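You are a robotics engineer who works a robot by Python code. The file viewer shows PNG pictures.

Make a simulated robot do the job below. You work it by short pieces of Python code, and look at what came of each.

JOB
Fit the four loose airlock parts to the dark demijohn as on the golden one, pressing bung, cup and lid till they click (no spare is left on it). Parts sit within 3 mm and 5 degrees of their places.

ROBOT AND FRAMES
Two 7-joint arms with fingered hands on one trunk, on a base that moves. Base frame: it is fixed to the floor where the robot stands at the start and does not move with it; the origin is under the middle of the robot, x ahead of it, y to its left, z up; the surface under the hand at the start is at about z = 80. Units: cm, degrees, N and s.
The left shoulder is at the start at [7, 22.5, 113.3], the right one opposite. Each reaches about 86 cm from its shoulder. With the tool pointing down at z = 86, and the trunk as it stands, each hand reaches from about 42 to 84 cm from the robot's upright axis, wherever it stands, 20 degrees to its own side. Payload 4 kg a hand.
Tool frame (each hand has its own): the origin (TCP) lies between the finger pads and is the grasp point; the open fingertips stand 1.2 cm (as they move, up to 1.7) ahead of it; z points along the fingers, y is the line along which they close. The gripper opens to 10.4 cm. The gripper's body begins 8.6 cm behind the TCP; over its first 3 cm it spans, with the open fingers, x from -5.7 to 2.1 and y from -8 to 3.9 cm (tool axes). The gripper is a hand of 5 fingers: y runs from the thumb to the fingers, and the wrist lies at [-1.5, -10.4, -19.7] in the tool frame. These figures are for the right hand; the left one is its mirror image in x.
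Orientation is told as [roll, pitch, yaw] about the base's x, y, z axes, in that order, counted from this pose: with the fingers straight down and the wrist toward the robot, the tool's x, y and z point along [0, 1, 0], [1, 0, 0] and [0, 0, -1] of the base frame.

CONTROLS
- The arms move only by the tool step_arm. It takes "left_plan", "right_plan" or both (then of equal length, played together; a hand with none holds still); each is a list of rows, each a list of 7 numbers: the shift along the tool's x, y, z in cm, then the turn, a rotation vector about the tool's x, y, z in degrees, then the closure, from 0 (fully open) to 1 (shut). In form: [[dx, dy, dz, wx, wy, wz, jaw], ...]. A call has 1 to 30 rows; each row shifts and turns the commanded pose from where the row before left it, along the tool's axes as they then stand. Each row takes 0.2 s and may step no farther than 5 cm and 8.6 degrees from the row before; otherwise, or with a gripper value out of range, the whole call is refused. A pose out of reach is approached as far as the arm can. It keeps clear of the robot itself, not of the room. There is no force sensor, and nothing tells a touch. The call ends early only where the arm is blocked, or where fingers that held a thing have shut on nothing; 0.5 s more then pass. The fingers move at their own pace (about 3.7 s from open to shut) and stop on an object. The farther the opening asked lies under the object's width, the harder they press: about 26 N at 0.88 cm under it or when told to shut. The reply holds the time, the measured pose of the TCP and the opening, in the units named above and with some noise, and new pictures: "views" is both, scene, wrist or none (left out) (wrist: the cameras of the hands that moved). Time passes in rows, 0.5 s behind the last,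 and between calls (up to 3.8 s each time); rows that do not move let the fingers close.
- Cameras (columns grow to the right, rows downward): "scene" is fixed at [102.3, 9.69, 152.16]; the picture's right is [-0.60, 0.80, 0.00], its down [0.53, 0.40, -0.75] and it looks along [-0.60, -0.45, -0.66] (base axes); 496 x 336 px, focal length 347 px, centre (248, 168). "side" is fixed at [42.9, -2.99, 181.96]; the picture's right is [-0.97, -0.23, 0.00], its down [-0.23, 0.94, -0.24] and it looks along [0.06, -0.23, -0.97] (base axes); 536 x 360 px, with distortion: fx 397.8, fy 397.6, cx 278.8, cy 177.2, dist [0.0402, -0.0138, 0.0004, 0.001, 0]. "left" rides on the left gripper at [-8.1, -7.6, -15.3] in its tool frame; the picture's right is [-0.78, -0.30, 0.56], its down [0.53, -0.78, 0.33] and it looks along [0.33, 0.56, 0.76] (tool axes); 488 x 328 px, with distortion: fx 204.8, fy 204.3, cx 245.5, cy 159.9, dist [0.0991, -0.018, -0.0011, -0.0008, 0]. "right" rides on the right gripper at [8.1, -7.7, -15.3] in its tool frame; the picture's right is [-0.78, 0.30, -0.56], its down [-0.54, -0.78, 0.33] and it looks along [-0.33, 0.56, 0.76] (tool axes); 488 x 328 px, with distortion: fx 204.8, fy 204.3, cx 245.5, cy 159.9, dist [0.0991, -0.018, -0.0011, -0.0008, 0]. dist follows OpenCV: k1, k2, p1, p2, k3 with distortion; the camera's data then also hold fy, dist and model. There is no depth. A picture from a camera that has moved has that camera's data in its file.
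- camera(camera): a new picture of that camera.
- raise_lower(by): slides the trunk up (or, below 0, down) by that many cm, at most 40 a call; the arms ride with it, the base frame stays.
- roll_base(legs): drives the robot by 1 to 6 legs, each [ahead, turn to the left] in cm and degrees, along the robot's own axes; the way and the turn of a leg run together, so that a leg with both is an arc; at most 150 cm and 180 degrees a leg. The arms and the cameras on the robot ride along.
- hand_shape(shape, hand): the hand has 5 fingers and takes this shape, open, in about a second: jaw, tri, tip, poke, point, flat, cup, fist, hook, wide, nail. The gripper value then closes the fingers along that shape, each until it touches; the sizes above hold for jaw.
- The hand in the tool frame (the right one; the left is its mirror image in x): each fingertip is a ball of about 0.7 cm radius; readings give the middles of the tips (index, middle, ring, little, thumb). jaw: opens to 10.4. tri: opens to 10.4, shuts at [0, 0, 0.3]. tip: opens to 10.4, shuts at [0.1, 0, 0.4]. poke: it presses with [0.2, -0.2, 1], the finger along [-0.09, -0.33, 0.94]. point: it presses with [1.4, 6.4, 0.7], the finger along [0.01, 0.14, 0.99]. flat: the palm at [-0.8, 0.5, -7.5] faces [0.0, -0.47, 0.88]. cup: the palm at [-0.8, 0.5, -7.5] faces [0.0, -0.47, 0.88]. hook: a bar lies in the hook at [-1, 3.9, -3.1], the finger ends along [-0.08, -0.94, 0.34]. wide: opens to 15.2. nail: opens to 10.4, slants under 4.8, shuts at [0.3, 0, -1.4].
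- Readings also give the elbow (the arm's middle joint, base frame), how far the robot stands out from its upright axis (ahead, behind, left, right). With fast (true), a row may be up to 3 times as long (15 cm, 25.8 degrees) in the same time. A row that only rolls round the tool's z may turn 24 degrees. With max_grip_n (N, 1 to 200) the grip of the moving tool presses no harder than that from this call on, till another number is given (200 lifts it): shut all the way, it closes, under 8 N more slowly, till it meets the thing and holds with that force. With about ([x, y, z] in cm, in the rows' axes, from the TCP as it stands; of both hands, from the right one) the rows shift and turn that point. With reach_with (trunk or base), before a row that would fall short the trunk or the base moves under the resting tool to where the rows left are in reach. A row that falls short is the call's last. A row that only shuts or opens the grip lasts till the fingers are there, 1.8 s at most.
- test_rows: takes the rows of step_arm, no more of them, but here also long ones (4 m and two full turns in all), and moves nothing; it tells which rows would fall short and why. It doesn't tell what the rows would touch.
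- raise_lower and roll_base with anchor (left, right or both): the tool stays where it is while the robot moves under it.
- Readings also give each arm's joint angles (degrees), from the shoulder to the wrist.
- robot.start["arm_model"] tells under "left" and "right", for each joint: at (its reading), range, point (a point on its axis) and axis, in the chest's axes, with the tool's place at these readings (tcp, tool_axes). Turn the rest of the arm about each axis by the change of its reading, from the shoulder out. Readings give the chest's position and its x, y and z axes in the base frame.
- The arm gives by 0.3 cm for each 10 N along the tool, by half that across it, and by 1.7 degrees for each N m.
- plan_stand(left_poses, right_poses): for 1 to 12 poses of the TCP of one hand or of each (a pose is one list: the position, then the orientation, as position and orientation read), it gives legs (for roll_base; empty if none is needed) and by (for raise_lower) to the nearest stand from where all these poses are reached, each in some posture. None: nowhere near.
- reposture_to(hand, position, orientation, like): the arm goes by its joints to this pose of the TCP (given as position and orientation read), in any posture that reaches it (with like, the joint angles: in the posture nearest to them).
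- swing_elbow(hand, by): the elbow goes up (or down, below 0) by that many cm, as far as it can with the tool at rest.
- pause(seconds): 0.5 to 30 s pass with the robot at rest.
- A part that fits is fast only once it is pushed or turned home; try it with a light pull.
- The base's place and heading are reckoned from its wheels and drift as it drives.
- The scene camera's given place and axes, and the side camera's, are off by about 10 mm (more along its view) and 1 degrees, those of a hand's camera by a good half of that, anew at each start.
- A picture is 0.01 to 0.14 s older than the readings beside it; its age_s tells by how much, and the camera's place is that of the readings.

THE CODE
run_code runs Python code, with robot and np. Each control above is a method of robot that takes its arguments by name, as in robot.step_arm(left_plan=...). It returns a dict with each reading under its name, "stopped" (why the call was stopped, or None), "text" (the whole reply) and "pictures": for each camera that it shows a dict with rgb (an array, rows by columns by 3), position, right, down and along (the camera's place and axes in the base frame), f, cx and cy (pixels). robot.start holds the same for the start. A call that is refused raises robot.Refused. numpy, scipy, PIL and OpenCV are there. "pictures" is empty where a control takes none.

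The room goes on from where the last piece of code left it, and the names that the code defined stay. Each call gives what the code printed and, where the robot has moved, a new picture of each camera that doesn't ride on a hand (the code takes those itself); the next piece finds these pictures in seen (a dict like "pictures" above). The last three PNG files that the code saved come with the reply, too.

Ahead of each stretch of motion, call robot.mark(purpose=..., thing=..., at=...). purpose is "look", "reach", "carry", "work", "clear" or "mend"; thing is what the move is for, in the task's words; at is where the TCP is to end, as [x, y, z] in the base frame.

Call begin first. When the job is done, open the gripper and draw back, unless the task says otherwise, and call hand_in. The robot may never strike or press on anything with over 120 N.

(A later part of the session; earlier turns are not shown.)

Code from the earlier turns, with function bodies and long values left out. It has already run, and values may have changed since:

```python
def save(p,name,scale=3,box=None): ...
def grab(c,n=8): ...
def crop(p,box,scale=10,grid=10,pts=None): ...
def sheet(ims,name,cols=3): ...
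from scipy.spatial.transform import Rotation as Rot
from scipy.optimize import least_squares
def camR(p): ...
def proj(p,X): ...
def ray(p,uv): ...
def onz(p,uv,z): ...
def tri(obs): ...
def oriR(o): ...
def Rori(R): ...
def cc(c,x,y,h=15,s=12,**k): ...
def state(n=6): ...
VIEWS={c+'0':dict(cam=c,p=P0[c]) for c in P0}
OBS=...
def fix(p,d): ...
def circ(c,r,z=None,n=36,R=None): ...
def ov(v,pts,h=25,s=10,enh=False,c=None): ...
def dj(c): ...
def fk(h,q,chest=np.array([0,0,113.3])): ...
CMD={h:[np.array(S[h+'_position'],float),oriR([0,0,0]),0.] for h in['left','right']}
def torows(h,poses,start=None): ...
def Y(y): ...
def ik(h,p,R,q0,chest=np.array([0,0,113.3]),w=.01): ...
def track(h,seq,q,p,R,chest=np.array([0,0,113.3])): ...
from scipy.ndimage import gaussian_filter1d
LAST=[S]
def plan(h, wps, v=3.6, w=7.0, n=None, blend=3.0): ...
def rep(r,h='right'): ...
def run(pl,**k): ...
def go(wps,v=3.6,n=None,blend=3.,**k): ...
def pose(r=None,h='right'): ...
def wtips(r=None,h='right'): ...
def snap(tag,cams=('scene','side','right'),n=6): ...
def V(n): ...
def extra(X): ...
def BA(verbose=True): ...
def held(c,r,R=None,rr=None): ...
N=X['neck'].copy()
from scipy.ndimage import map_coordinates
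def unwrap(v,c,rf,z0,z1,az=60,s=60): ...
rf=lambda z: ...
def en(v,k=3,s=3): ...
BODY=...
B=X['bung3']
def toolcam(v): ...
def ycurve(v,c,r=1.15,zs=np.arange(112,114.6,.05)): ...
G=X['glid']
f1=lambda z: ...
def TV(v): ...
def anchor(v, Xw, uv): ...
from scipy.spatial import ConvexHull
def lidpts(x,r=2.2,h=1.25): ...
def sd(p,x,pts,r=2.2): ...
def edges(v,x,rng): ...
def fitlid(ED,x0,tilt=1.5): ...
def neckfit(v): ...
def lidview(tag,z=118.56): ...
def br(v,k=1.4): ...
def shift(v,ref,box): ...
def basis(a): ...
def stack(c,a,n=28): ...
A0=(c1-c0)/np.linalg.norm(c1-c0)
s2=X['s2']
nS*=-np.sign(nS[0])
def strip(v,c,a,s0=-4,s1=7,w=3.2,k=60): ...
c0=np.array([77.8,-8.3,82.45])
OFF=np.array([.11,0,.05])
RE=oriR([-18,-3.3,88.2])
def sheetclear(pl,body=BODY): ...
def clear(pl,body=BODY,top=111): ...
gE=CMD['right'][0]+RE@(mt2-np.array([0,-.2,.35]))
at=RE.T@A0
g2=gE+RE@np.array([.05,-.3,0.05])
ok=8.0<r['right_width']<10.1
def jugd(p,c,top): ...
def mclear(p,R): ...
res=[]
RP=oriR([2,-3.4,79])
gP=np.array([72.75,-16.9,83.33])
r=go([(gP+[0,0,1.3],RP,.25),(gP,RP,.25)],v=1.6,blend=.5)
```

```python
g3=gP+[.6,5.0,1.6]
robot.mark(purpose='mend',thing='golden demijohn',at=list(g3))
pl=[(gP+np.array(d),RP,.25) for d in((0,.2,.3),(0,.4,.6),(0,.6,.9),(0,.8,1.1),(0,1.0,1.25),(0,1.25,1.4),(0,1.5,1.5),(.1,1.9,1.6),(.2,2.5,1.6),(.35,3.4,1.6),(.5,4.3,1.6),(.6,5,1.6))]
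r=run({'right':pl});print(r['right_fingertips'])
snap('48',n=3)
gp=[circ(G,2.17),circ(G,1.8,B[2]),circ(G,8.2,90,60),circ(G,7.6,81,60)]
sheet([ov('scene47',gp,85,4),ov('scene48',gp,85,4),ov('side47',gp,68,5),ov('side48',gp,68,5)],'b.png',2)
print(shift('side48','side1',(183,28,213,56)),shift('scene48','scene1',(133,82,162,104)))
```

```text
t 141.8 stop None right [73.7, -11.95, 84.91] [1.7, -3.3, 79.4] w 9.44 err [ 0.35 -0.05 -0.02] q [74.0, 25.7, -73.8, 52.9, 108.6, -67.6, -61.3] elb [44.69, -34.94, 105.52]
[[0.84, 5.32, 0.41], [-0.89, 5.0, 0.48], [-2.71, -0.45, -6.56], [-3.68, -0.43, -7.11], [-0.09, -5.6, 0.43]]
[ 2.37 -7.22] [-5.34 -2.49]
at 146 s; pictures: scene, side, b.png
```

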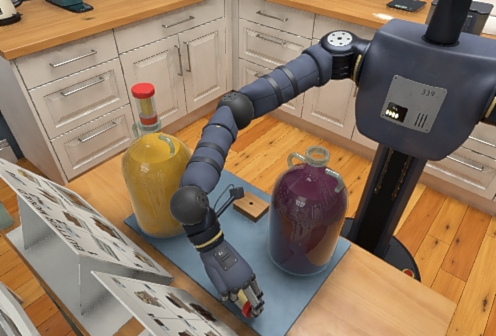

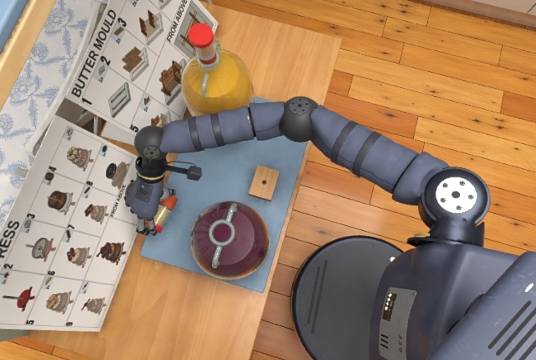

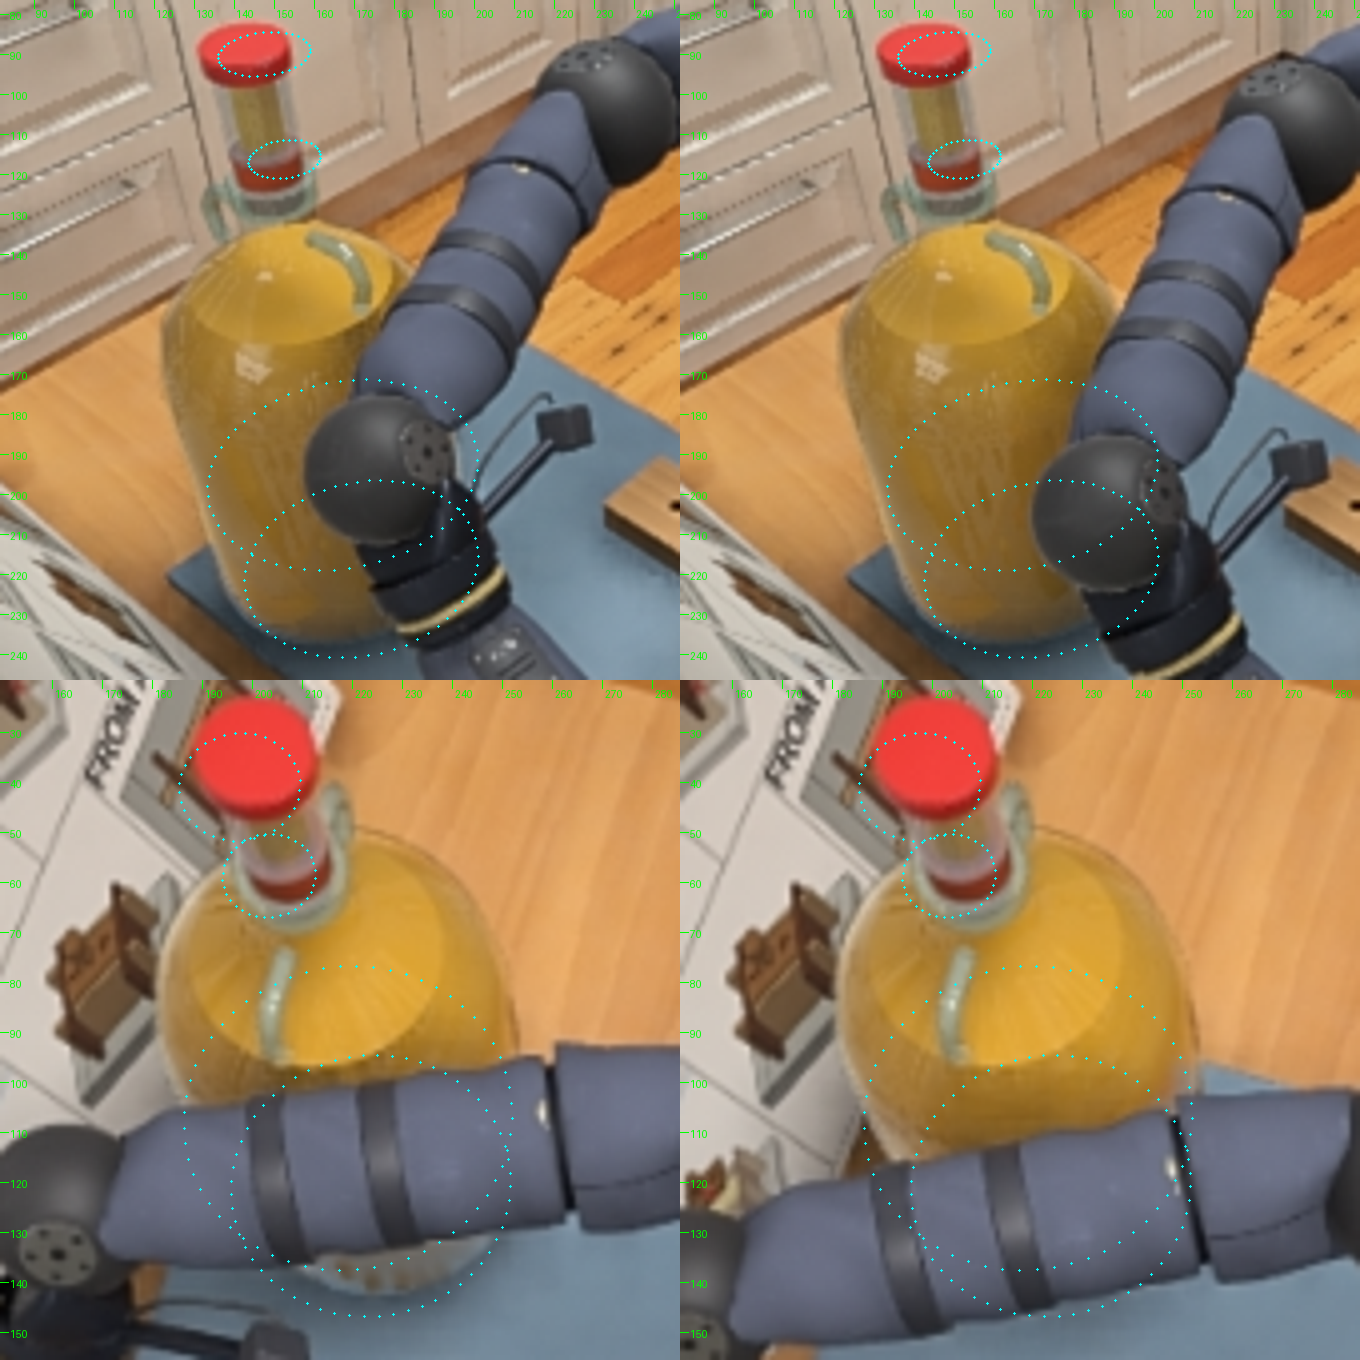

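```python
G0=G.copy();G=tri([(V('side48'),np.array(OBS['glid']['side0'])+[2.37,-7.22]),(V('scene48'),np.array(OBS['glid']['scene0'])+[-5.34,-2.49])])[0];print(G,G-G0)
CH=np.array([8.1,0,113.3])
def armclear(pl,q=None,show=True):
    q=np.array(LAST[-1]['right_joint angles']) if q is None else q;md=[99,99]
    for p,R,_ in pl:
        q,e=ik('right',p,R,q,CH);P=fk('right',q,CH)[2]
        pts=[(P[3]+(P[5]-P[3])*t,4.2 if t==0 else 3.7) for t in np.linspace(0,1,16)]
        for i,(c,t) in enumerate(((N,111),(G,118.6))): md[i]=min(md[i],min(jugd(x,c,t)-r_ for x,r_ in pts))
    if show:print('forearm dark/gold',np.round(md,1),'q',q.round(),'elb',P[3].round(),'e %.2f'%e)
    return md,q
rc=LAST[-2];armclear([(*pose(rc),0)],np.array(rc['right_joint angles']))
for m1,az in(((72,-12),82),((72,-11),85),((71.5,-12),82),((72.5,-12.5),80)):
    a1=np.array([np.cos(np.radians(az)),np.sin(np.radians(az)),0]);m1=np.r_[m1,83.3];print(m1,az)
    P_=[(m1,oriR([0,-3.4,az]),0)];print(' place',round(mclear(*P_[0][:2]),1));armclear(P_)
    for pt in(8,12):
        Rg=oriR([0,pt,az-90]);pg=m1-1.95*a1;print(' regrip',pt,round(mclear(pg,Rg),1))
        P_=[(m1+[0,0,30],oriR([0,0,y]),0) for y in(80,50,20,-10)]+[(pg+[0,0,z],Rg,0) for z in(20,10,0)];armclear(P_);sheetclear(P_[-1:])
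```

```text
[ 65.49712492 -41.65711922 118.49153481] [-0.0118561  -1.57240381 -0.08281327]
forearm dark/gold [13.5  0.4] q [ 73.  31. -74.  54. 111. -68. -66.] elb [ 43. -38. 105.] e 0.00
[ 72.  -12.   83.3] 82
 place 4.2
forearm dark/gold [10.3  2.7] q [ 72.  28. -74.  58. 108. -65. -63.] elb [ 44. -37. 104.] e 0.00
 regrip 8 1.6
forearm dark/gold [1.6 9.3] q [ 84.  31. -97.  84.  59. -67.  70.] elb [ 44. -38. 110.] e 0.00
sheet [18.2, 20.5, 14.5, 8.2, 6.4, 5.9, 11.1, 2.8, 3.0, 9.1]
 regrip 12 3.0
forearm dark/gold [2.9 9.1] q [ 84.  29. -96.  80.  64. -69.  65.] elb [ 45. -37. 110.] e 0.00
sheet [17.3, 19.5, 13.7, 7.7, 5.9, 5.4, 10.8, 2.5, 3.0, 9.2]
[ 72.  -11.   83.3] 85
 place 4.0
forearm dark/gold [9.6 3.5] q [ 72.  26. -74.  56. 109. -67. -66.] elb [ 44. -35. 104.] e 0.00
 regrip 8 1.4
forearm dark/gold [1.5 9.5] q [ 84.  30. -97.  83.  59. -66.  67.] elb [ 45. -37. 110.] e 0.00
sheet [18.5, 20.4, 14.4, 8.1, 6.1, 5.9, 11.1, 2.7, 3.0, 9.1]
 regrip 12 2.9
forearm dark/gold [2.7 9.4] q [ 84.  28. -96.  79.  64. -68.  62.] elb [ 45. -36. 110.] e 0.00
sheet [17.7, 19.4, 13.6, 7.5, 5.7, 5.3, 10.8, 2.4, 2.9, 9.2]
[ 71.5 -12.   83.3] 82
 place 3.9
forearm dark/gold [10.2  2.7] q [ 71.  29. -74.  60. 108. -65. -62.] elb [ 43. -37. 104.] e 0.01
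 regrip 8 1.2
forearm dark/gold [1.3 9.4] q [ 84.  31. -97.  85.  58. -68.  70.] elb [ 44. -38. 110.] e 0.00
sheet [18.6, 21.0, 14.9, 8.7, 6.8, 6.4, 11.5, 3.2, 3.4, 9.5]
 regrip 12 2.6
forearm dark/gold [2.6 9.2] q [ 84.  30. -96.  81.  63. -69.  66.] elb [ 44. -37. 110.] e 0.00
sheet [17.8, 19.9, 14.2, 8.1, 6.3, 5.8, 11.2, 2.9, 3.4, 9.6]
[ 72.5 -12.5  83.3] 80
 place 4.4
forearm dark/gold [10.6  2.4] q [ 72.  29. -74.  58. 108. -65. -62.] elb [ 44. -37. 104.] e 0.00
 regrip 8 2.0
forearm dark/gold [2.1 9.2] q [ 84.  31. -97.  82.  59. -68.  71.] elb [ 44. -38. 110.] e 0.00
sheet [17.5, 20.2, 14.1, 7.9, 6.1, 5.5, 10.7, 2.4, 2.6, 8.7]
 regrip 12 3.2
forearm dark/gold [3.3 9. ] q [ 84.  29. -96.  79.  64. -69.  66.] elb [ 45. -37. 110.] e 0.00
sheet [16.7, 19.1, 13.4, 7.4, 5.7, 5.0, 10.4, 2.1, 2.6, 8.8]
at 146 s; pictures: none, as the robot has not moved
```

```python
gP=np.array([72.2,-11.8,83.33])
robot.mark(purpose='mend',thing='airlock',at=list(gP))
r=run({'right':[(gP+np.array(d),RP,.25) for d in((.7,-.05,1.3),(.25,0,.8),(0,0,.35),(0,0,0))]});print(r['right_fingertips'])
snap('49',n=2)
sheet([ov(TV('right'+t),stack(np.array([0,-.2,.35])-1.45*at,at),85,5) for t in('48','49')],'b.png',2)
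a1=RP[:,1];c1=gP+OFF+RP@np.array([0,-.2-1.45,.35])
sheet([ov('scene49',stack(c1,a1),30,12),ov('side49',stack(c1,a1),30,12)],'a.png',2);print(c1)
```

```text
t 148.2 stop None right [72.31, -11.89, 83.8] [1.5, -3.2, 79.4] w 9.4 err [ 0.11 -0.09  0.47] q [72.2, 27.6, -73.9, 57.2, 107.6, -65.7, -59.7] elb [43.86, -36.02, 104.57]
[[0.79, 5.37, 0.41], [-0.89, 5.0, 0.48], [-2.71, -0.45, -6.56], [-3.68, -0.43, -7.11], [-0.15, -5.6, 0.26]]
[ 71.98768717 -13.39413978  82.93297338]
at 151 s; pictures: scene, side, b.png, a.png
```

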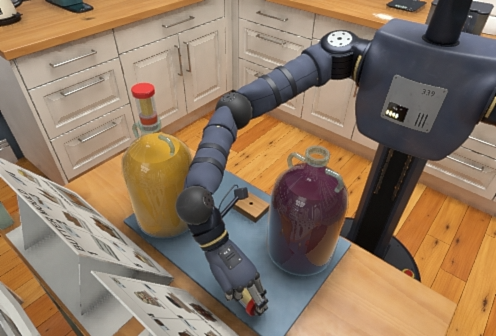

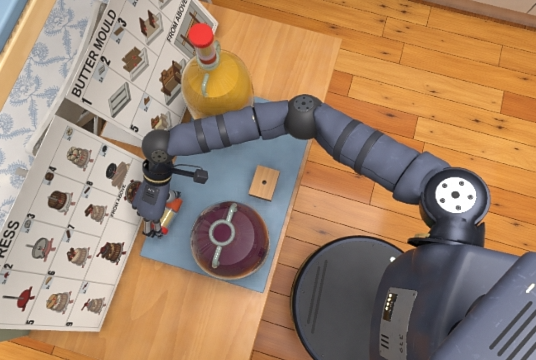

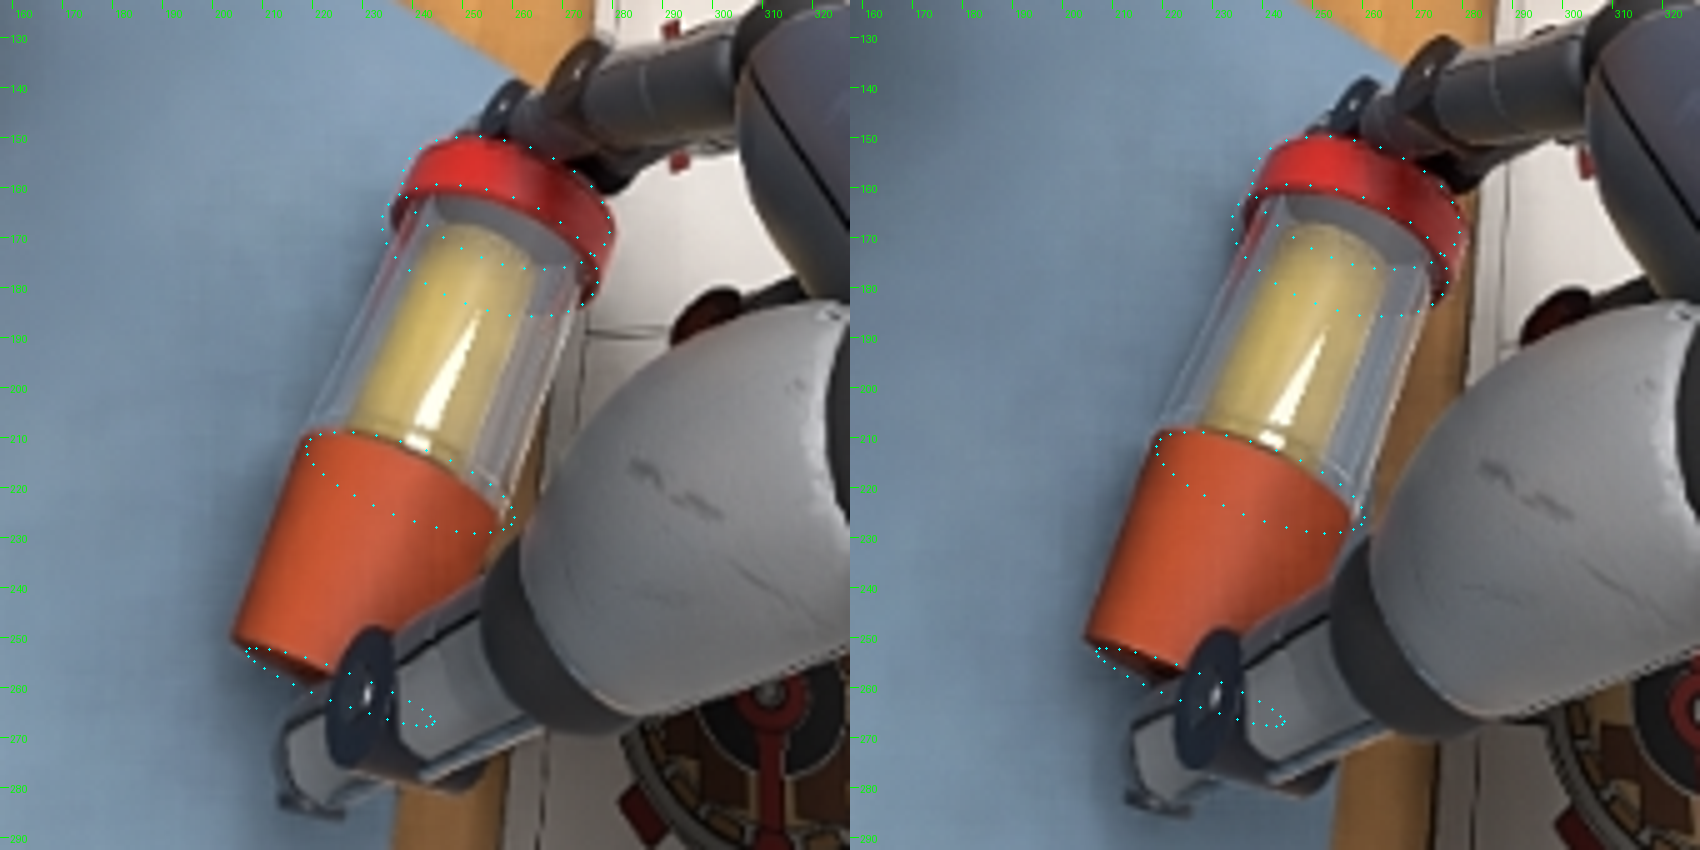

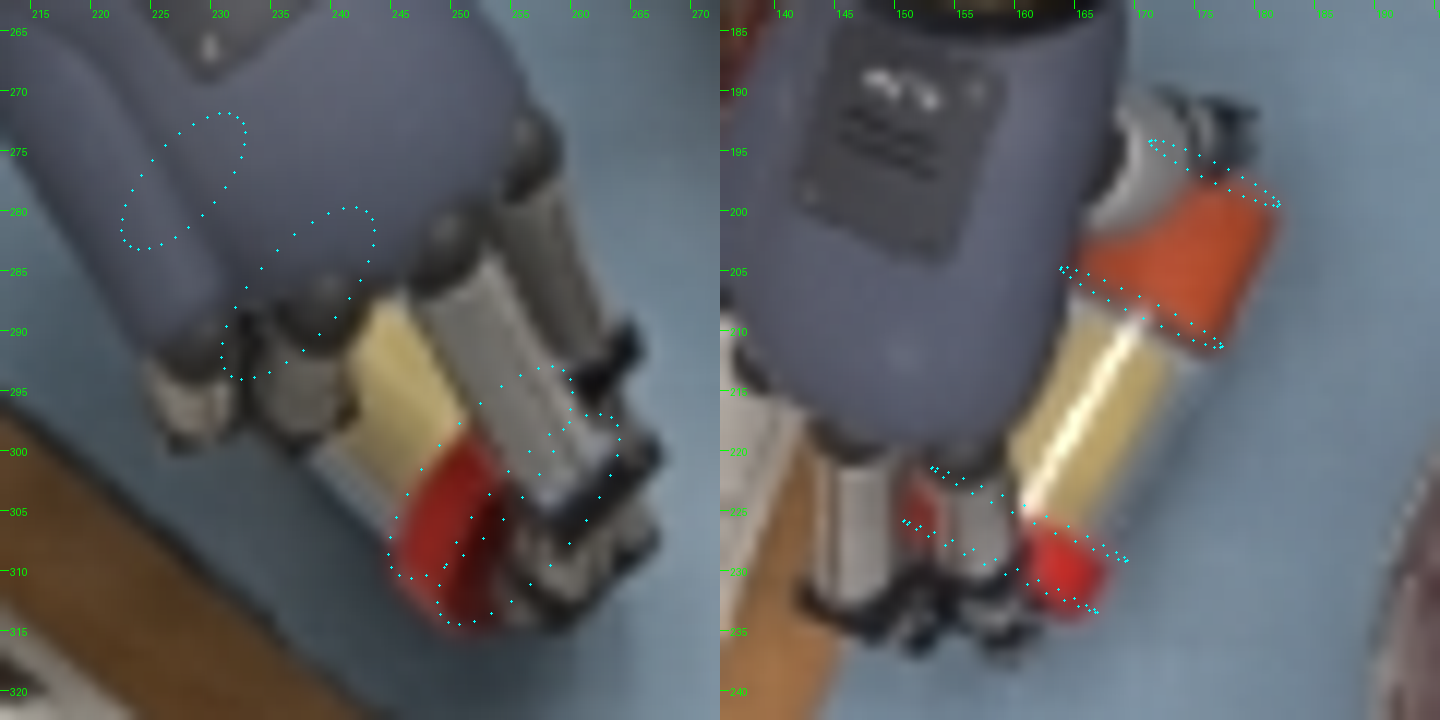

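```python
robot.mark(purpose='mend',thing='airlock',at=[72.3,-12,93])
h0=np.array([72.2,-11.8,83.72]);h1=h0-.1*a1
r=run({'right':[(h0,RP,.25),(h0,RP,.12),(h1,RP,0),(h1,RP,0),(h1,RP,0)]+[(h1+[0,0,z],RP,0) for z in(.4,1.2,2.5,4.5,7,9.3)]})
r=robot.hand_shape(shape='tip',hand='right');LAST.append(r);rep(r);print(r['right_fingertips'])
snap('50',n=3);VIEWS['right50']['p']['position']+=OFF
c1=c1+[.1,.15,-.1]
sheet([ov('scene50',stack(c1,a1),30,12),ov('side50',stack(c1,a1),30,12),ov('right50',stack(c1,a1),45,8),ov('scene50',[wtips()+OFF],45,8)],'a.png',2);print(c1)
```

```text
t 154.7 stop None right [72.51, -12.01, 93.07] [1.6, -3.2, 79.4] w 10.39 err [ 0.33 -0.11  0.06] q [81.4, 29.4, -74.5, 60.4, 110.4, -71.6, -53.2] elb [44.95, -37.21, 109.11]
t 155.6 stop None right [72.5, -12.03, 93.02] [1.8, -3.3, 79.3] w 10.2 err [ 0.32 -0.13  0.01] q [81.4, 29.4, -74.6, 60.3, 110.5, -71.6, -53.3] elb [44.61, -37.23, 109.04]
[[0.06, 5.72, 0.23], [-0.91, -0.33, -4.19], [-2.5, -0.72, -5.52], [-3.56, -0.8, -6.2], [0.03, -5.9, 0.17]]
[ 72.08768717 -13.24413978  82.83297338]
at 156 s; pictures: scene, side, a.png
```

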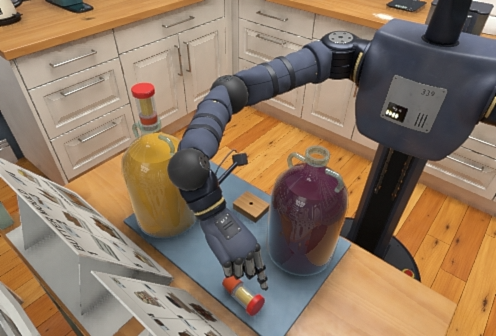

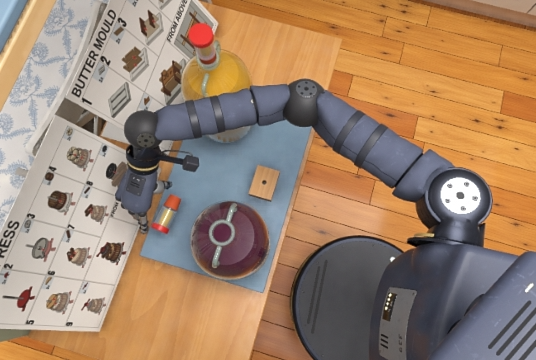

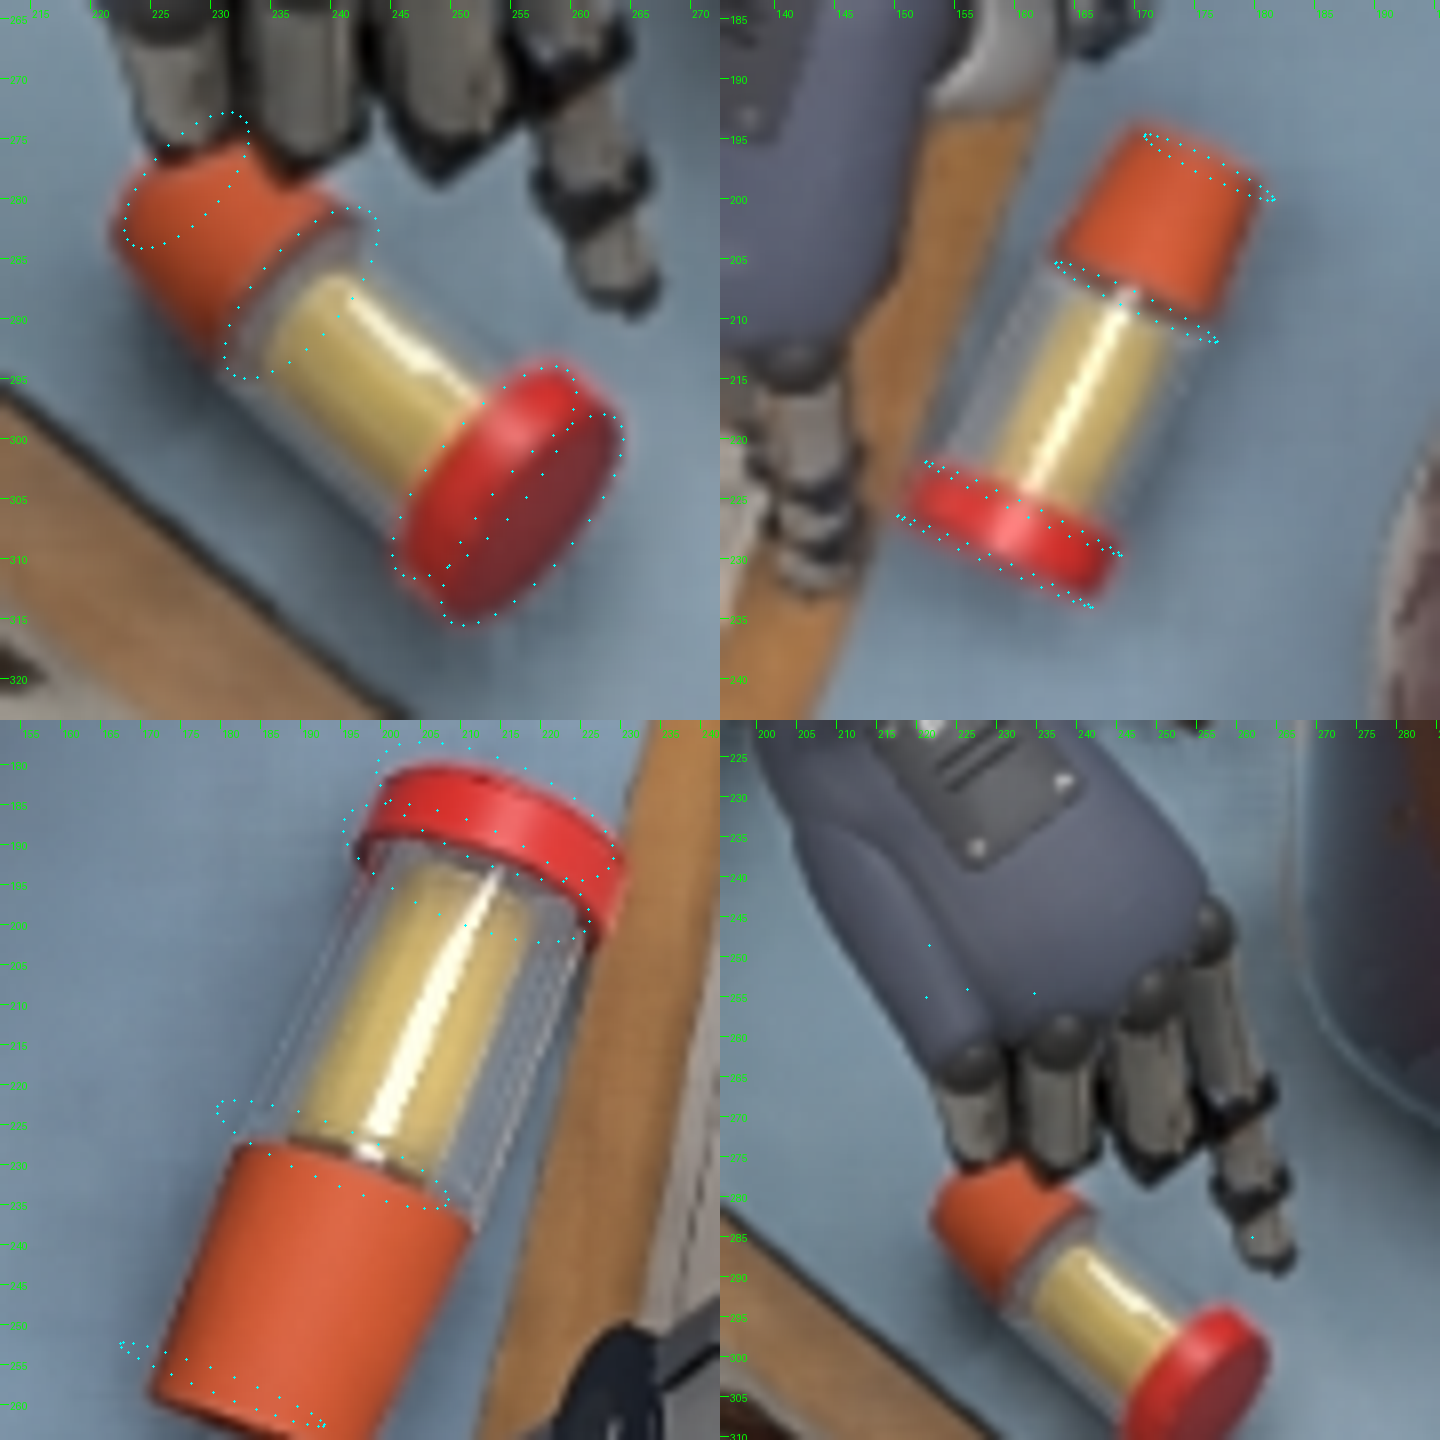

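```python
c1=np.array([72.25,-13.42,82.83]);a1=np.array([73.23,-7.36,83.19])-c1;a1/=np.linalg.norm(a1)
def grasp_R(a,spin,phi):
    x=a;y=np.cross(x,[0,0,1.]);y/=np.linalg.norm(y);R=np.stack([x,y,np.cross(x,y)],1)
    R=Rot.from_rotvec(np.radians(spin)*a).as_matrix()@R
    return R@Rot.from_euler('y',phi-90,degrees=True).as_matrix()
FING=[((-1,3.4,-4),.95),((-1,1,-3.2),.9),((-.9,-.3,-4.2),.75),((-2.7,2.8,-4.3),.95),((-2.6,.4,-4.1),.9),((-4.2,2,-5),.95),((-3.9,0,-4.9),.9),((-3.6,-.8,-6.2),.75),((-4.6,0,-8),1.3),((-4.4,-4,-10),1.5)]
BODY2=BODY[:7]+FING
for spin,phi in((12,87),(15,80),(18,78),(20,75)):
    Rg=grasp_R(a1,spin,phi);at=Rg.T@a1;pg=c1-.45*a1-Rg@np.array([.05,0,.35])-OFF
    print(spin,phi,Rori(Rg).round(1),at.round(2),pg.round(1))
    wp=[((73,-13,97),oriR([-3,8,35]),.3),(pg+[0,0,12],Rg,.45),(pg+[0,0,3.8],Rg,.47)]
    pl=plan('right',wp,blend=2);full=pl+[(pg,Rg,.47)];clear(full);sheetclear(full);md,q=armclear(full)
    RF=oriR([phi,0,40]);pF=np.array([53.7,-8.35,112.13])-RF@np.array([.05,0,.35])-OFF
    clear([(pF,RF,0)],BODY2);armclear([(pg+[0,0,20],Rg,0),((66,-13,117),oriR([10,5,10]),0),((62,-11,120),oriR([40,0,30]),0),(pF+[0,0,5],RF,0),(pF,RF,0)],q)
```

```text
12 87 [ 0.4 12.  -8.5] [ 1.    0.   -0.05] [ 72.1 -13.9  83.1]
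dark [4.2, 3.3, 5.0, 9.2, 13.8, 9.2, 6.6, 9.7, 10.3, 7.0]
gold [14.6, 10.5, 13.6, 14.5, 15.1, 18.4, 16.0, 19.3, 19.9, 17.9]
sheet [16.8, 17.6, 13.3, 7.3, 5.5, 4.9, 10.3, 2.0, 2.5, 8.7]
forearm dark/gold [3.1 5.2] q [ 84.  29. -96.  79.  64. -68.  65.] elb [ 45. -37. 110.] e 0.00
dark [16.3, 13.6, 7.2, 2.8, 1.9, 4.1, 2.8, 2.4, 0.6, 1.6, 2.3, 1.4, 1.8, 1.7, 3.0, 3.3, 4.6]
gold [13.2, 5.8, 11.3, 17.2, 22.1, 20.9, 21.2, 26.1, 25.8, 24.7, 24.9, 24.2, 23.5, 22.9, 21.7, 19.6, 16.4]
forearm dark/gold [13.1  5.9] q [ 56.  51. -45. 100. 146. -58.  22.] elb [ 34. -47. 102.] e 0.00
15 80 [-6.5 15.  -8.3] [ 0.98 -0.   -0.17] [ 72.2 -13.9  83.1]
dark [4.2, 4.0, 5.5, 9.5, 14.0, 9.2, 6.8, 9.7, 10.3, 7.1]
gold [14.6, 10.5, 13.6, 15.7, 16.0, 19.5, 16.0, 19.7, 19.9, 17.9]
sheet [15.7, 17.6, 12.6, 6.8, 5.2, 4.4, 10.0, 1.8, 2.5, 8.8]
forearm dark/gold [3.1 5.2] q [ 86.  24. -98.  73.  67. -73.  60.] elb [ 46. -34. 111.] e 0.00
dark [17.0, 14.2, 7.9, 3.5, 2.8, 4.3, 3.4, 2.5, 0.8, 1.8, 2.6, 1.7, 2.6, 2.5, 3.5, 4.3, 5.3]
gold [14.8, 7.1, 11.8, 17.3, 22.0, 21.3, 21.5, 26.2, 25.9, 24.9, 24.9, 24.2, 23.3, 22.8, 21.8, 19.6, 16.6]
forearm dark/gold [12.7  7.2] q [ 61.  52. -48. 100. 142. -59.  23.] elb [ 35. -47. 104.] e 0.00
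18 78 [-8.5 18.  -8.1] [ 0.98 -0.   -0.21] [ 72.2 -13.9  83.1]
dark [4.2, 5.0, 6.2, 9.9, 14.0, 9.2, 7.2, 9.7, 10.3, 7.1]
gold [14.6, 10.5, 13.6, 16.1, 16.3, 19.9, 16.0, 19.9, 19.9, 17.9]
sheet [15.0, 17.1, 11.9, 6.3, 4.8, 3.9, 9.7, 1.5, 2.4, 8.8]
forearm dark/gold [3.5 5.2] q [ 86.  22. -98.  69.  70. -75.  56.] elb [ 46. -33. 111.] e 0.00
dark [17.1, 14.4, 8.1, 3.7, 3.0, 4.4, 3.6, 2.6, 0.9, 1.9, 2.6, 1.7, 2.8, 2.7, 3.6, 4.6, 5.5]
gold [15.3, 7.3, 12.1, 17.3, 22.0, 21.4, 21.6, 26.2, 26.0, 25.0, 24.9, 24.2, 23.3, 22.8, 21.8, 19.7, 16.7]
forearm dark/gold [12.8  7.4] q [ 62.  52. -49. 100. 141. -60.  23.] elb [ 35. -48. 104.] e 0.00
20 75 [-11.4  20.   -8. ] [ 0.97 -0.   -0.26] [ 72.2 -13.9  83.1]
dark [4.2, 5.6, 6.7, 10.2, 14.0, 9.2, 7.4, 9.7, 10.3, 7.2]
gold [14.6, 10.5, 13.6, 16.7, 16.7, 20.4, 16.0, 20.1, 19.9, 17.9]
sheet [14.4, 16.4, 11.4, 5.9, 4.6, 3.6, 9.5, 1.4, 2.4, 8.9]
forearm dark/gold [3.4 5.2] q [ 86.  19. -99.  65.  71. -77.  52.] elb [ 47. -31. 111.] e 0.00
dark [17.2, 14.7, 8.5, 3.9, 3.4, 4.5, 3.7, 2.6, 1.0, 2.0, 2.7, 1.8, 3.1, 2.9, 3.9, 5.0, 5.8]
gold [16.1, 7.4, 12.4, 17.4, 22.0, 21.6, 21.7, 26.3, 26.1, 25.0, 25.0, 24.2, 23.3, 22.8, 21.9, 19.8, 16.7]
forearm dark/gold [12.5  7.5] q [ 64.  52. -50. 101. 139. -60.  23.] elb [ 35. -48. 105.] e 0.00
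at 156 s; pictures: none, as the robot has not moved
```

```python
PHI=78;Rg=grasp_R(a1,16,PHI);at=Rg.T@a1;PT=np.array([.05,0,.35]);pg=c1-.45*a1-Rg@PT-OFF
wp=[((73,-12.5,97.5),oriR([-3,8,35]),.3),(pg+[0,0,12],Rg,.45),(pg-3.6*Rg[:,2],Rg,.47)]
pl=plan('right',wp,blend=2);full=pl+[(pg,Rg,.47)];print(len(pl));clear(full);sheetclear(full);md,q=armclear(full)
tx=robot.test_rows(right_plan=torows('right',full))['text'];print(tx)
if tx.startswith('every') and min(md)>2:
    robot.mark(purpose='mend',thing='bung',at=list(pg))
    r=run({'right':pl});print(r['right_fingertips'])
    snap('51',n=4);VIEWS['right51']['p']['position']+=OFF
    sheet([ov('scene51',stack(c1,a1)+[wtips()[[0,4]]+OFF],36,10),ov('side51',stack(c1,a1)+[wtips()[[0,4]]+OFF],36,10),ov('right51',stack(c1,a1),60,6)],'a.png',2)
```

```text
18
dark [4.2, 4.3, 5.7, 9.6, 14.0, 9.2, 6.9, 9.7, 10.3, 7.1]
gold [14.6, 10.5, 13.6, 16.1, 16.2, 19.8, 16.0, 19.8, 19.9, 18.1]
sheet [15.4, 17.6, 12.3, 6.6, 5.1, 4.2, 9.9, 1.7, 2.4, 8.8]
forearm dark/gold [3.  5.2] q [ 86.  23. -99.  71.  67. -74.  58.] elb [ 46. -33. 111.] e 0.00
every row is in reach
right fingertips at the last pose, as now bent (base frame): [[77.8, -14.7, 81.2], [73.3, -14.4, 87.3], [73.1, -15.8, 88.9], [73.1, -16.7, 89.7], [66.7, -13.2, 84.5]]
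t 159.6 stop None right [73.52, -13.57, 86.52] [-8.9, 16.2, -8.0] w 5.5 err [ 0.31 -0.08  0.  ] q [90.0, 20.6, -99.0, 67.8, 71.5, -76.1, 55.1] elb [46.82, -32.36, 112.57]
[[-0.04, 3.45, 0.37], [-0.92, -0.45, -4.75], [-2.5, -0.72, -5.52], [-3.56, -0.8, -6.2], [-0.09, -3.55, 0.26]]
at 160 s; pictures: scene, side, a.png
```

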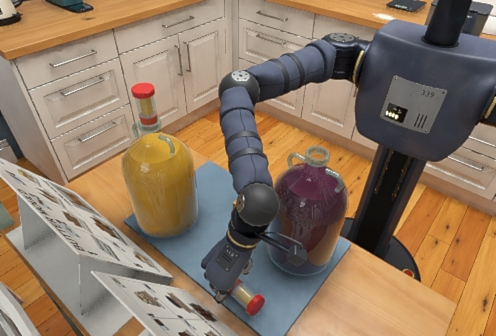

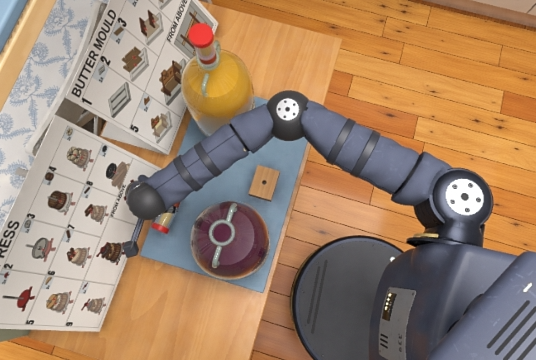

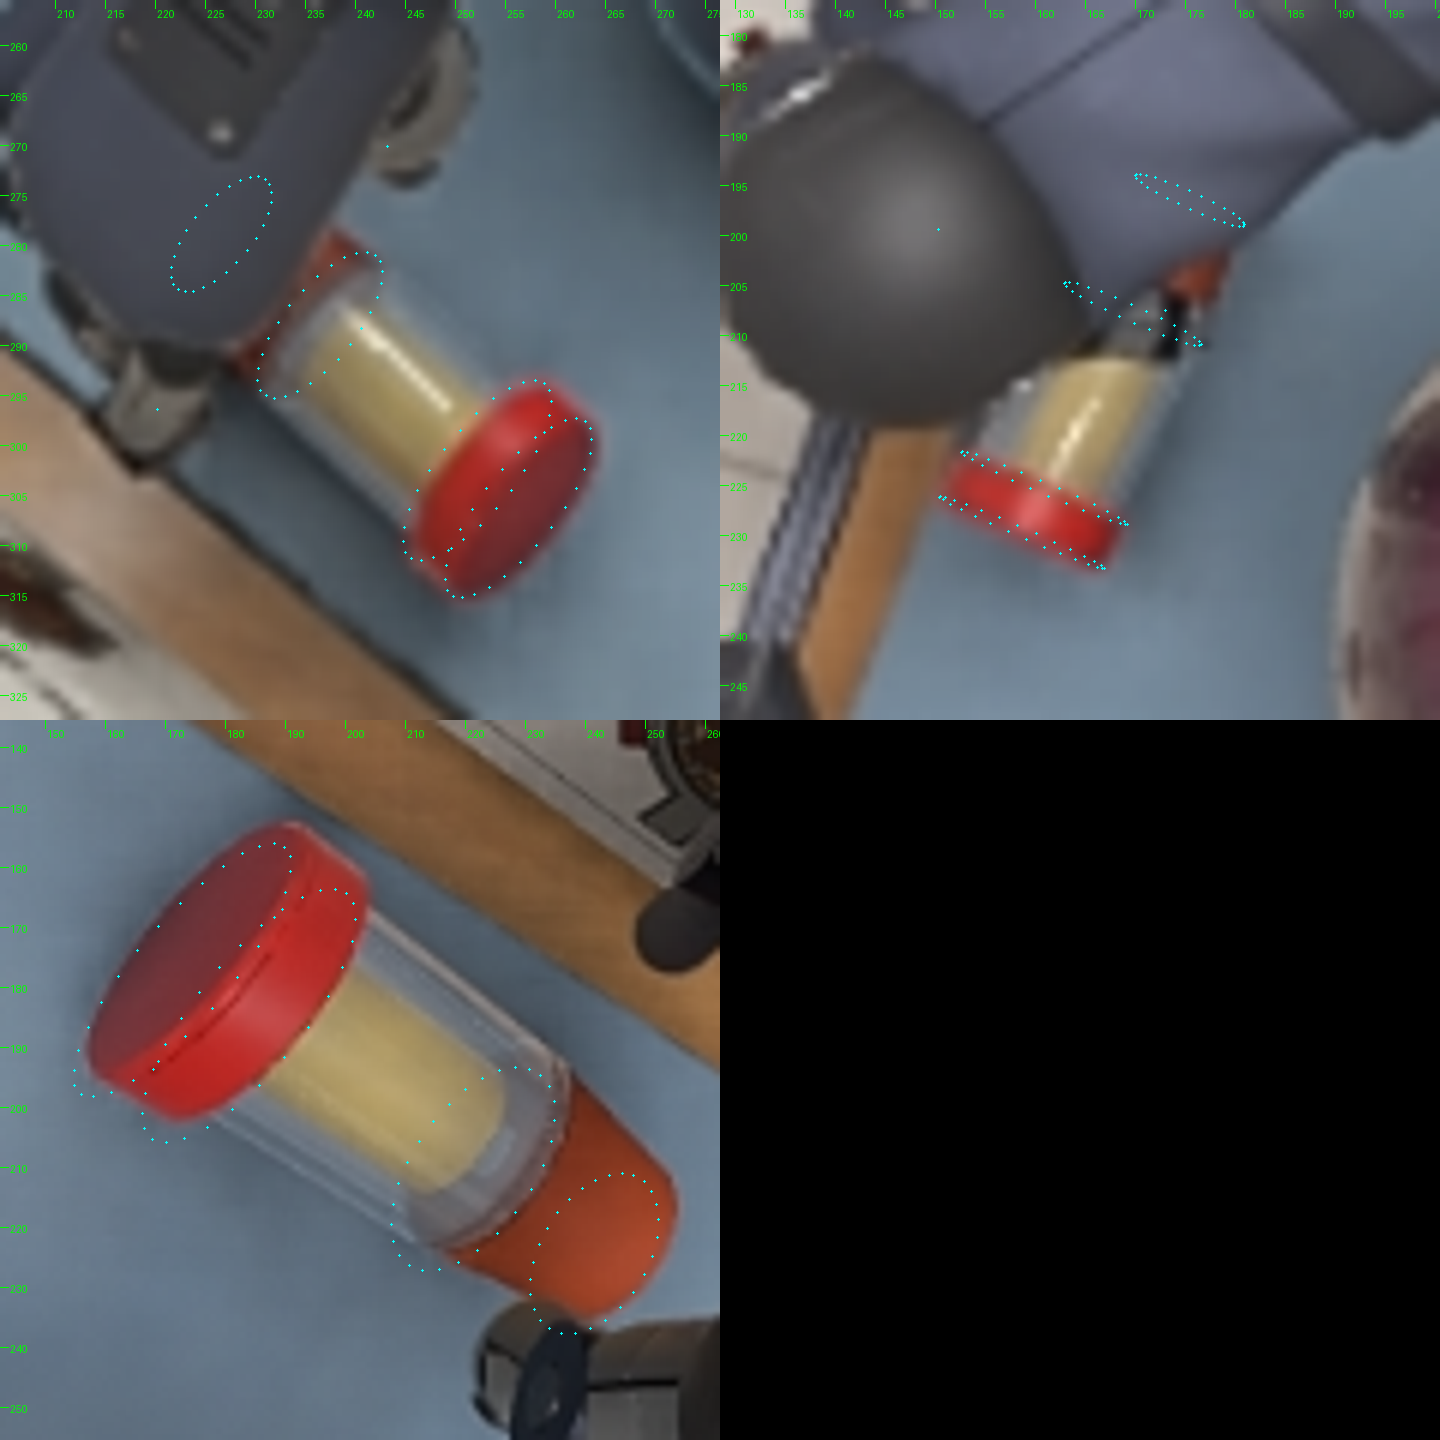

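```python
def parts(c,a):
    R=basis(np.array(a,float));a=R[:,2]
    return [np.vstack([circ(c+a*s,r_,n=60,R=R) for s,r_ in pr]) for pr in(((-3.17,1.5),(0,1.84)),((4.8,2.2),(5.95,2.2),(6.03,2.12)))]
def sdh(p,P,pts):
    H=ConvexHull(proj(p,P));return (pts@H.equations[:,:2].T+H.equations[:,2]).max(1)
def rededges(p,P,w=5):
    a=p['rgbf'];red=(a[...,0]-a[...,1])/(a[...,0]+a[...,1]+10);uv=proj(p,P);c=uv.mean(0);out=[]
    for an in np.radians(np.arange(0,360,5)):
        d=np.array([np.cos(an),np.sin(an)]);s=np.arange(0,70,.1);Q=c+s[:,None]*d
        i=np.argmax(sdh(p,P,Q)>0);Q=Q[max(i-10*w,0):i+10*w]
        v=map_coordinates(red,[Q[:,1],Q[:,0]],order=1);lo,hi=v[-8:].mean(),v[:8].mean()
        if hi<.28 or hi-lo<.17: continue
        k=np.argmax(v<(hi+lo)/2);val=np.stack([map_coordinates(a[...,j],[Q[:,1],Q[:,0]],order=1) for j in range(3)],1)
        gr=np.linalg.norm(gaussian_filter1d(val,4,axis=0,order=1),axis=1);k0=max(k-12,0);out.append(Q[k0+np.argmax(gr[k0:k+12])])
    return np.array(out).reshape(-1,2)
def fitstack(ps,c,a,sc=(.4,.4,.15),sa=3,ws=(6,3)):
    c=np.array(c,float);a=np.array(a,float);Rb=basis(a);x=np.zeros(5)
    ca=lambda x:(c+x[:3],Rot.from_rotvec(Rb[:,:2]@x[3:],degrees=True).apply(Rb[:,2]))
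    for w in ws:
        E_=[[rededges(p,P,w) for P in parts(*ca(x))] for p in ps]
        f=lambda x:np.r_[np.concatenate([sdh(p,P,e) for p,es in zip(ps,E_) for P,e in zip(parts(*ca(x)),es) if len(e)])/1.5,x[:3]/sc*.3,x[3:]/sa*.3]
        s=least_squares(f,x,loss='cauchy',f_scale=.4);x=s.x
    print('fit n',[[len(e) for e in es] for es in E_],'med res',np.median(np.abs(s.fun[:-5]*1.5)).round(2))
    return ca(x)
ct=Rg.T@(c1-OFF-CMD['right'][0]);cf,af=fitstack([TV('right51')],ct,at);print(ct.round(2),cf.round(2),at.round(3),af.round(3))
ov(TV('right51'),stack(cf,af),60,8).save('a.png')
```

```text
fit n [[45, 70]] med res 0.11
[ 0.49 -0.    3.86] [ 0.47 -0.18  3.37] [ 0.978  0.    -0.208] [ 0.977  0.003 -0.214]
at 160 s; pictures: a.png
```

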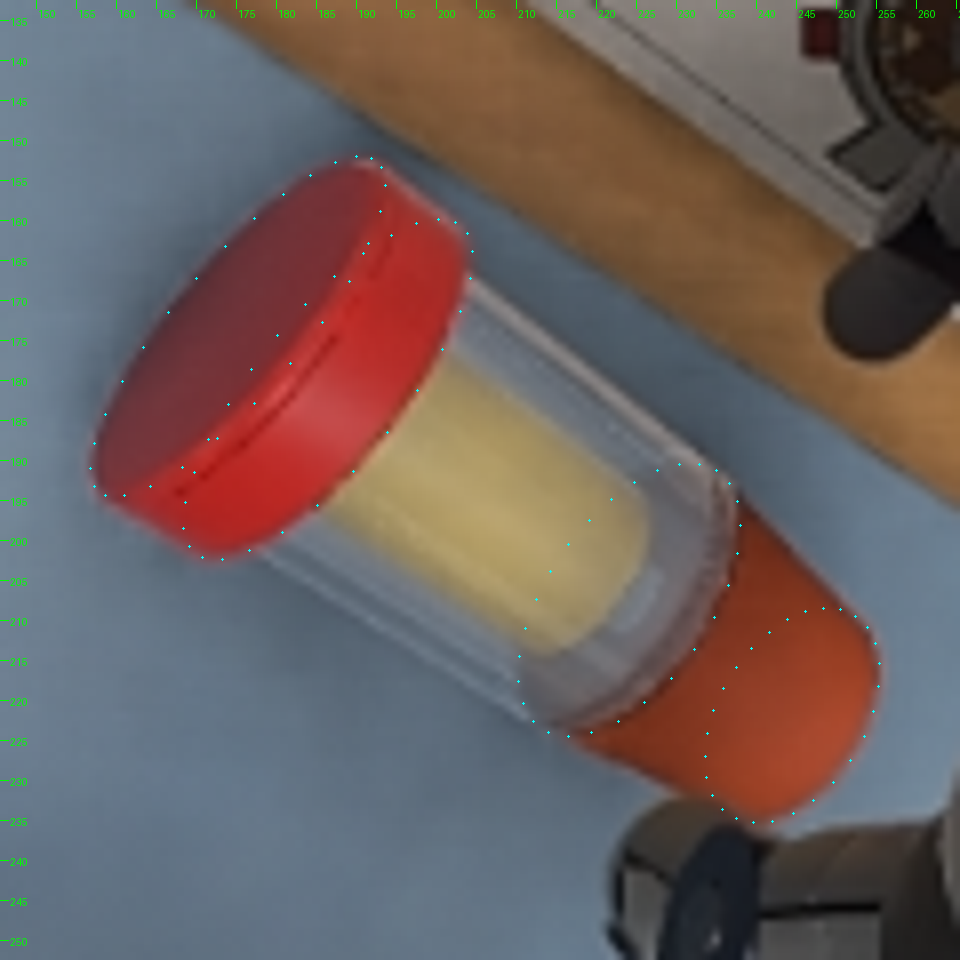

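```python
for t,c_,a_ in(('32',(0,-.3,6.0),(0,0,-1)),('35',(0,-.3,6.0),(0,0,-1)),('43',(.24,-1.2,4.2),(0,1,0)),('46',(0,-1.65,.35),(0,1,0)),('49',(0,-1.65,.35),(0,1,0)),('50',(0,-1.6,9.9),(0,1,0))):
    cc_,aa_=fitstack([TV('right'+t)],c_,a_,sc=(1,1,1));p_,Rr=pose(VIEWS['right'+t]['r']);print(t,cc_.round(2),aa_.round(3),'lid top',(cc_+6.03*aa_).round(2),'world',(p_+Rr@cc_).round(2))
for t,c_,a_ in(('32',B+[0,0,2.7],(0,0,1)),('35',B+[0,0,4.5],(0,0,1)),('42',c0,A0),('50',c1,a1)):
    cc_,aa_=fitstack([V('scene'+t),V('side'+t)],c_,a_,sc=(1,1,1),ws=(3,3));print(t,cc_.round(2),aa_.round(3))
```

```text
fit n [[30, 67]] med res 0.28
32 [ 0.46 -0.5   5.63] [-0.064  0.034 -0.997] lid top [ 0.07 -0.3  -0.38] world [ 53.45  -8.81 115.48]
fit n [[5, 65]] med res 0.14
35 [ 0.03 -0.33  5.87] [-0.005  0.024 -1.   ] lid top [-0.   -0.19 -0.16] world [ 53.75  -8.61 117.12]
fit n [[71, 41]] med res 0.29
43 [ 0.5  -1.37  3.83] [-0.039  0.999 -0.001] lid top [0.26 4.66 3.82] world [77.71 -8.48 82.76]
fit n [[50, 34]] med res 0.43
46 [ 0.07 -1.6   0.65] [-0.026  0.997 -0.074] lid top [-0.09  4.42  0.2 ] world [77.54 -8.46 83.57]
fit n [[51, 43]] med res 0.23
49 [ 0.09 -1.62  0.45] [-0.036  0.998 -0.046] lid top [-0.12  4.4   0.17] world [ 71.91 -13.43  83.26]
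fit n [[72, 42]] med res 0.15
50 [-0.28 -2.2   9.64] [0.028 1.    0.013] lid top [-0.11  3.83  9.72] world [ 72.18 -13.64  83.27]
fit n [[37, 66], [28, 28]] med res 0.24
32 [ 53.72  -8.55 115.12] [0.003 0.011 1.   ]
fit n [[40, 67], [25, 27]] med res 0.21
35 [ 53.74  -8.52 116.99] [-0.006  0.011  1.   ]
fit n [[49, 13], [72, 71]] med res 0.23
42 [77.77 -8.29 82.27] [0.045 0.996 0.081]
fit n [[46, 72], [72, 72]] med res 0.26
50 [ 72.25 -13.38  82.72] [0.136 0.99  0.042]
at 160 s; pictures: none, as the robot has not moved
```

```python
pg=CMD['right'][0]+Rg@np.array([0.02,-.05,3.24])
robot.mark(purpose='mend',thing='bung',at=list(pg))
pl=plan('right',[(pg,Rg,.5)],n=4)+[(pg,Rg,.8),(pg,Rg,.8)]
r=run({'right':pl},max_grip_n=18);print(r['right_fingertips'])
snap('52',n=4)
cf,af=fitstack([TV('right52')],(.45,-.1,.2),at,sc=(.5,.5,.5));print(cf.round(2),af.round(3))
ov(TV('right52'),stack(cf,af)+[np.array(r['right_fingertips'])[[0,1,4]]],70,7).save('a.png')
```

```text
t 162.3 stop None right [72.63, -13.89, 83.3] [-8.7, 16.3, -8.0] w 2.83 err [ 0.41 -0.08 -0.15] q [87.2, 22.0, -99.8, 70.2, 68.9, -74.0, 57.5] elb [46.53, -33.07, 111.18]
[[-0.06, 1.99, 0.41], [-0.88, -0.27, -5.48], [-2.49, -0.72, -6.22], [-3.58, -0.8, -6.67], [0.04, -2.39, 0.27]]
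fit n [[15, 72]] med res 0.12
[ 0.56 -0.05  0.29] [ 0.978 -0.012 -0.21 ]
at 162 s; pictures: scene, side, a.png
```

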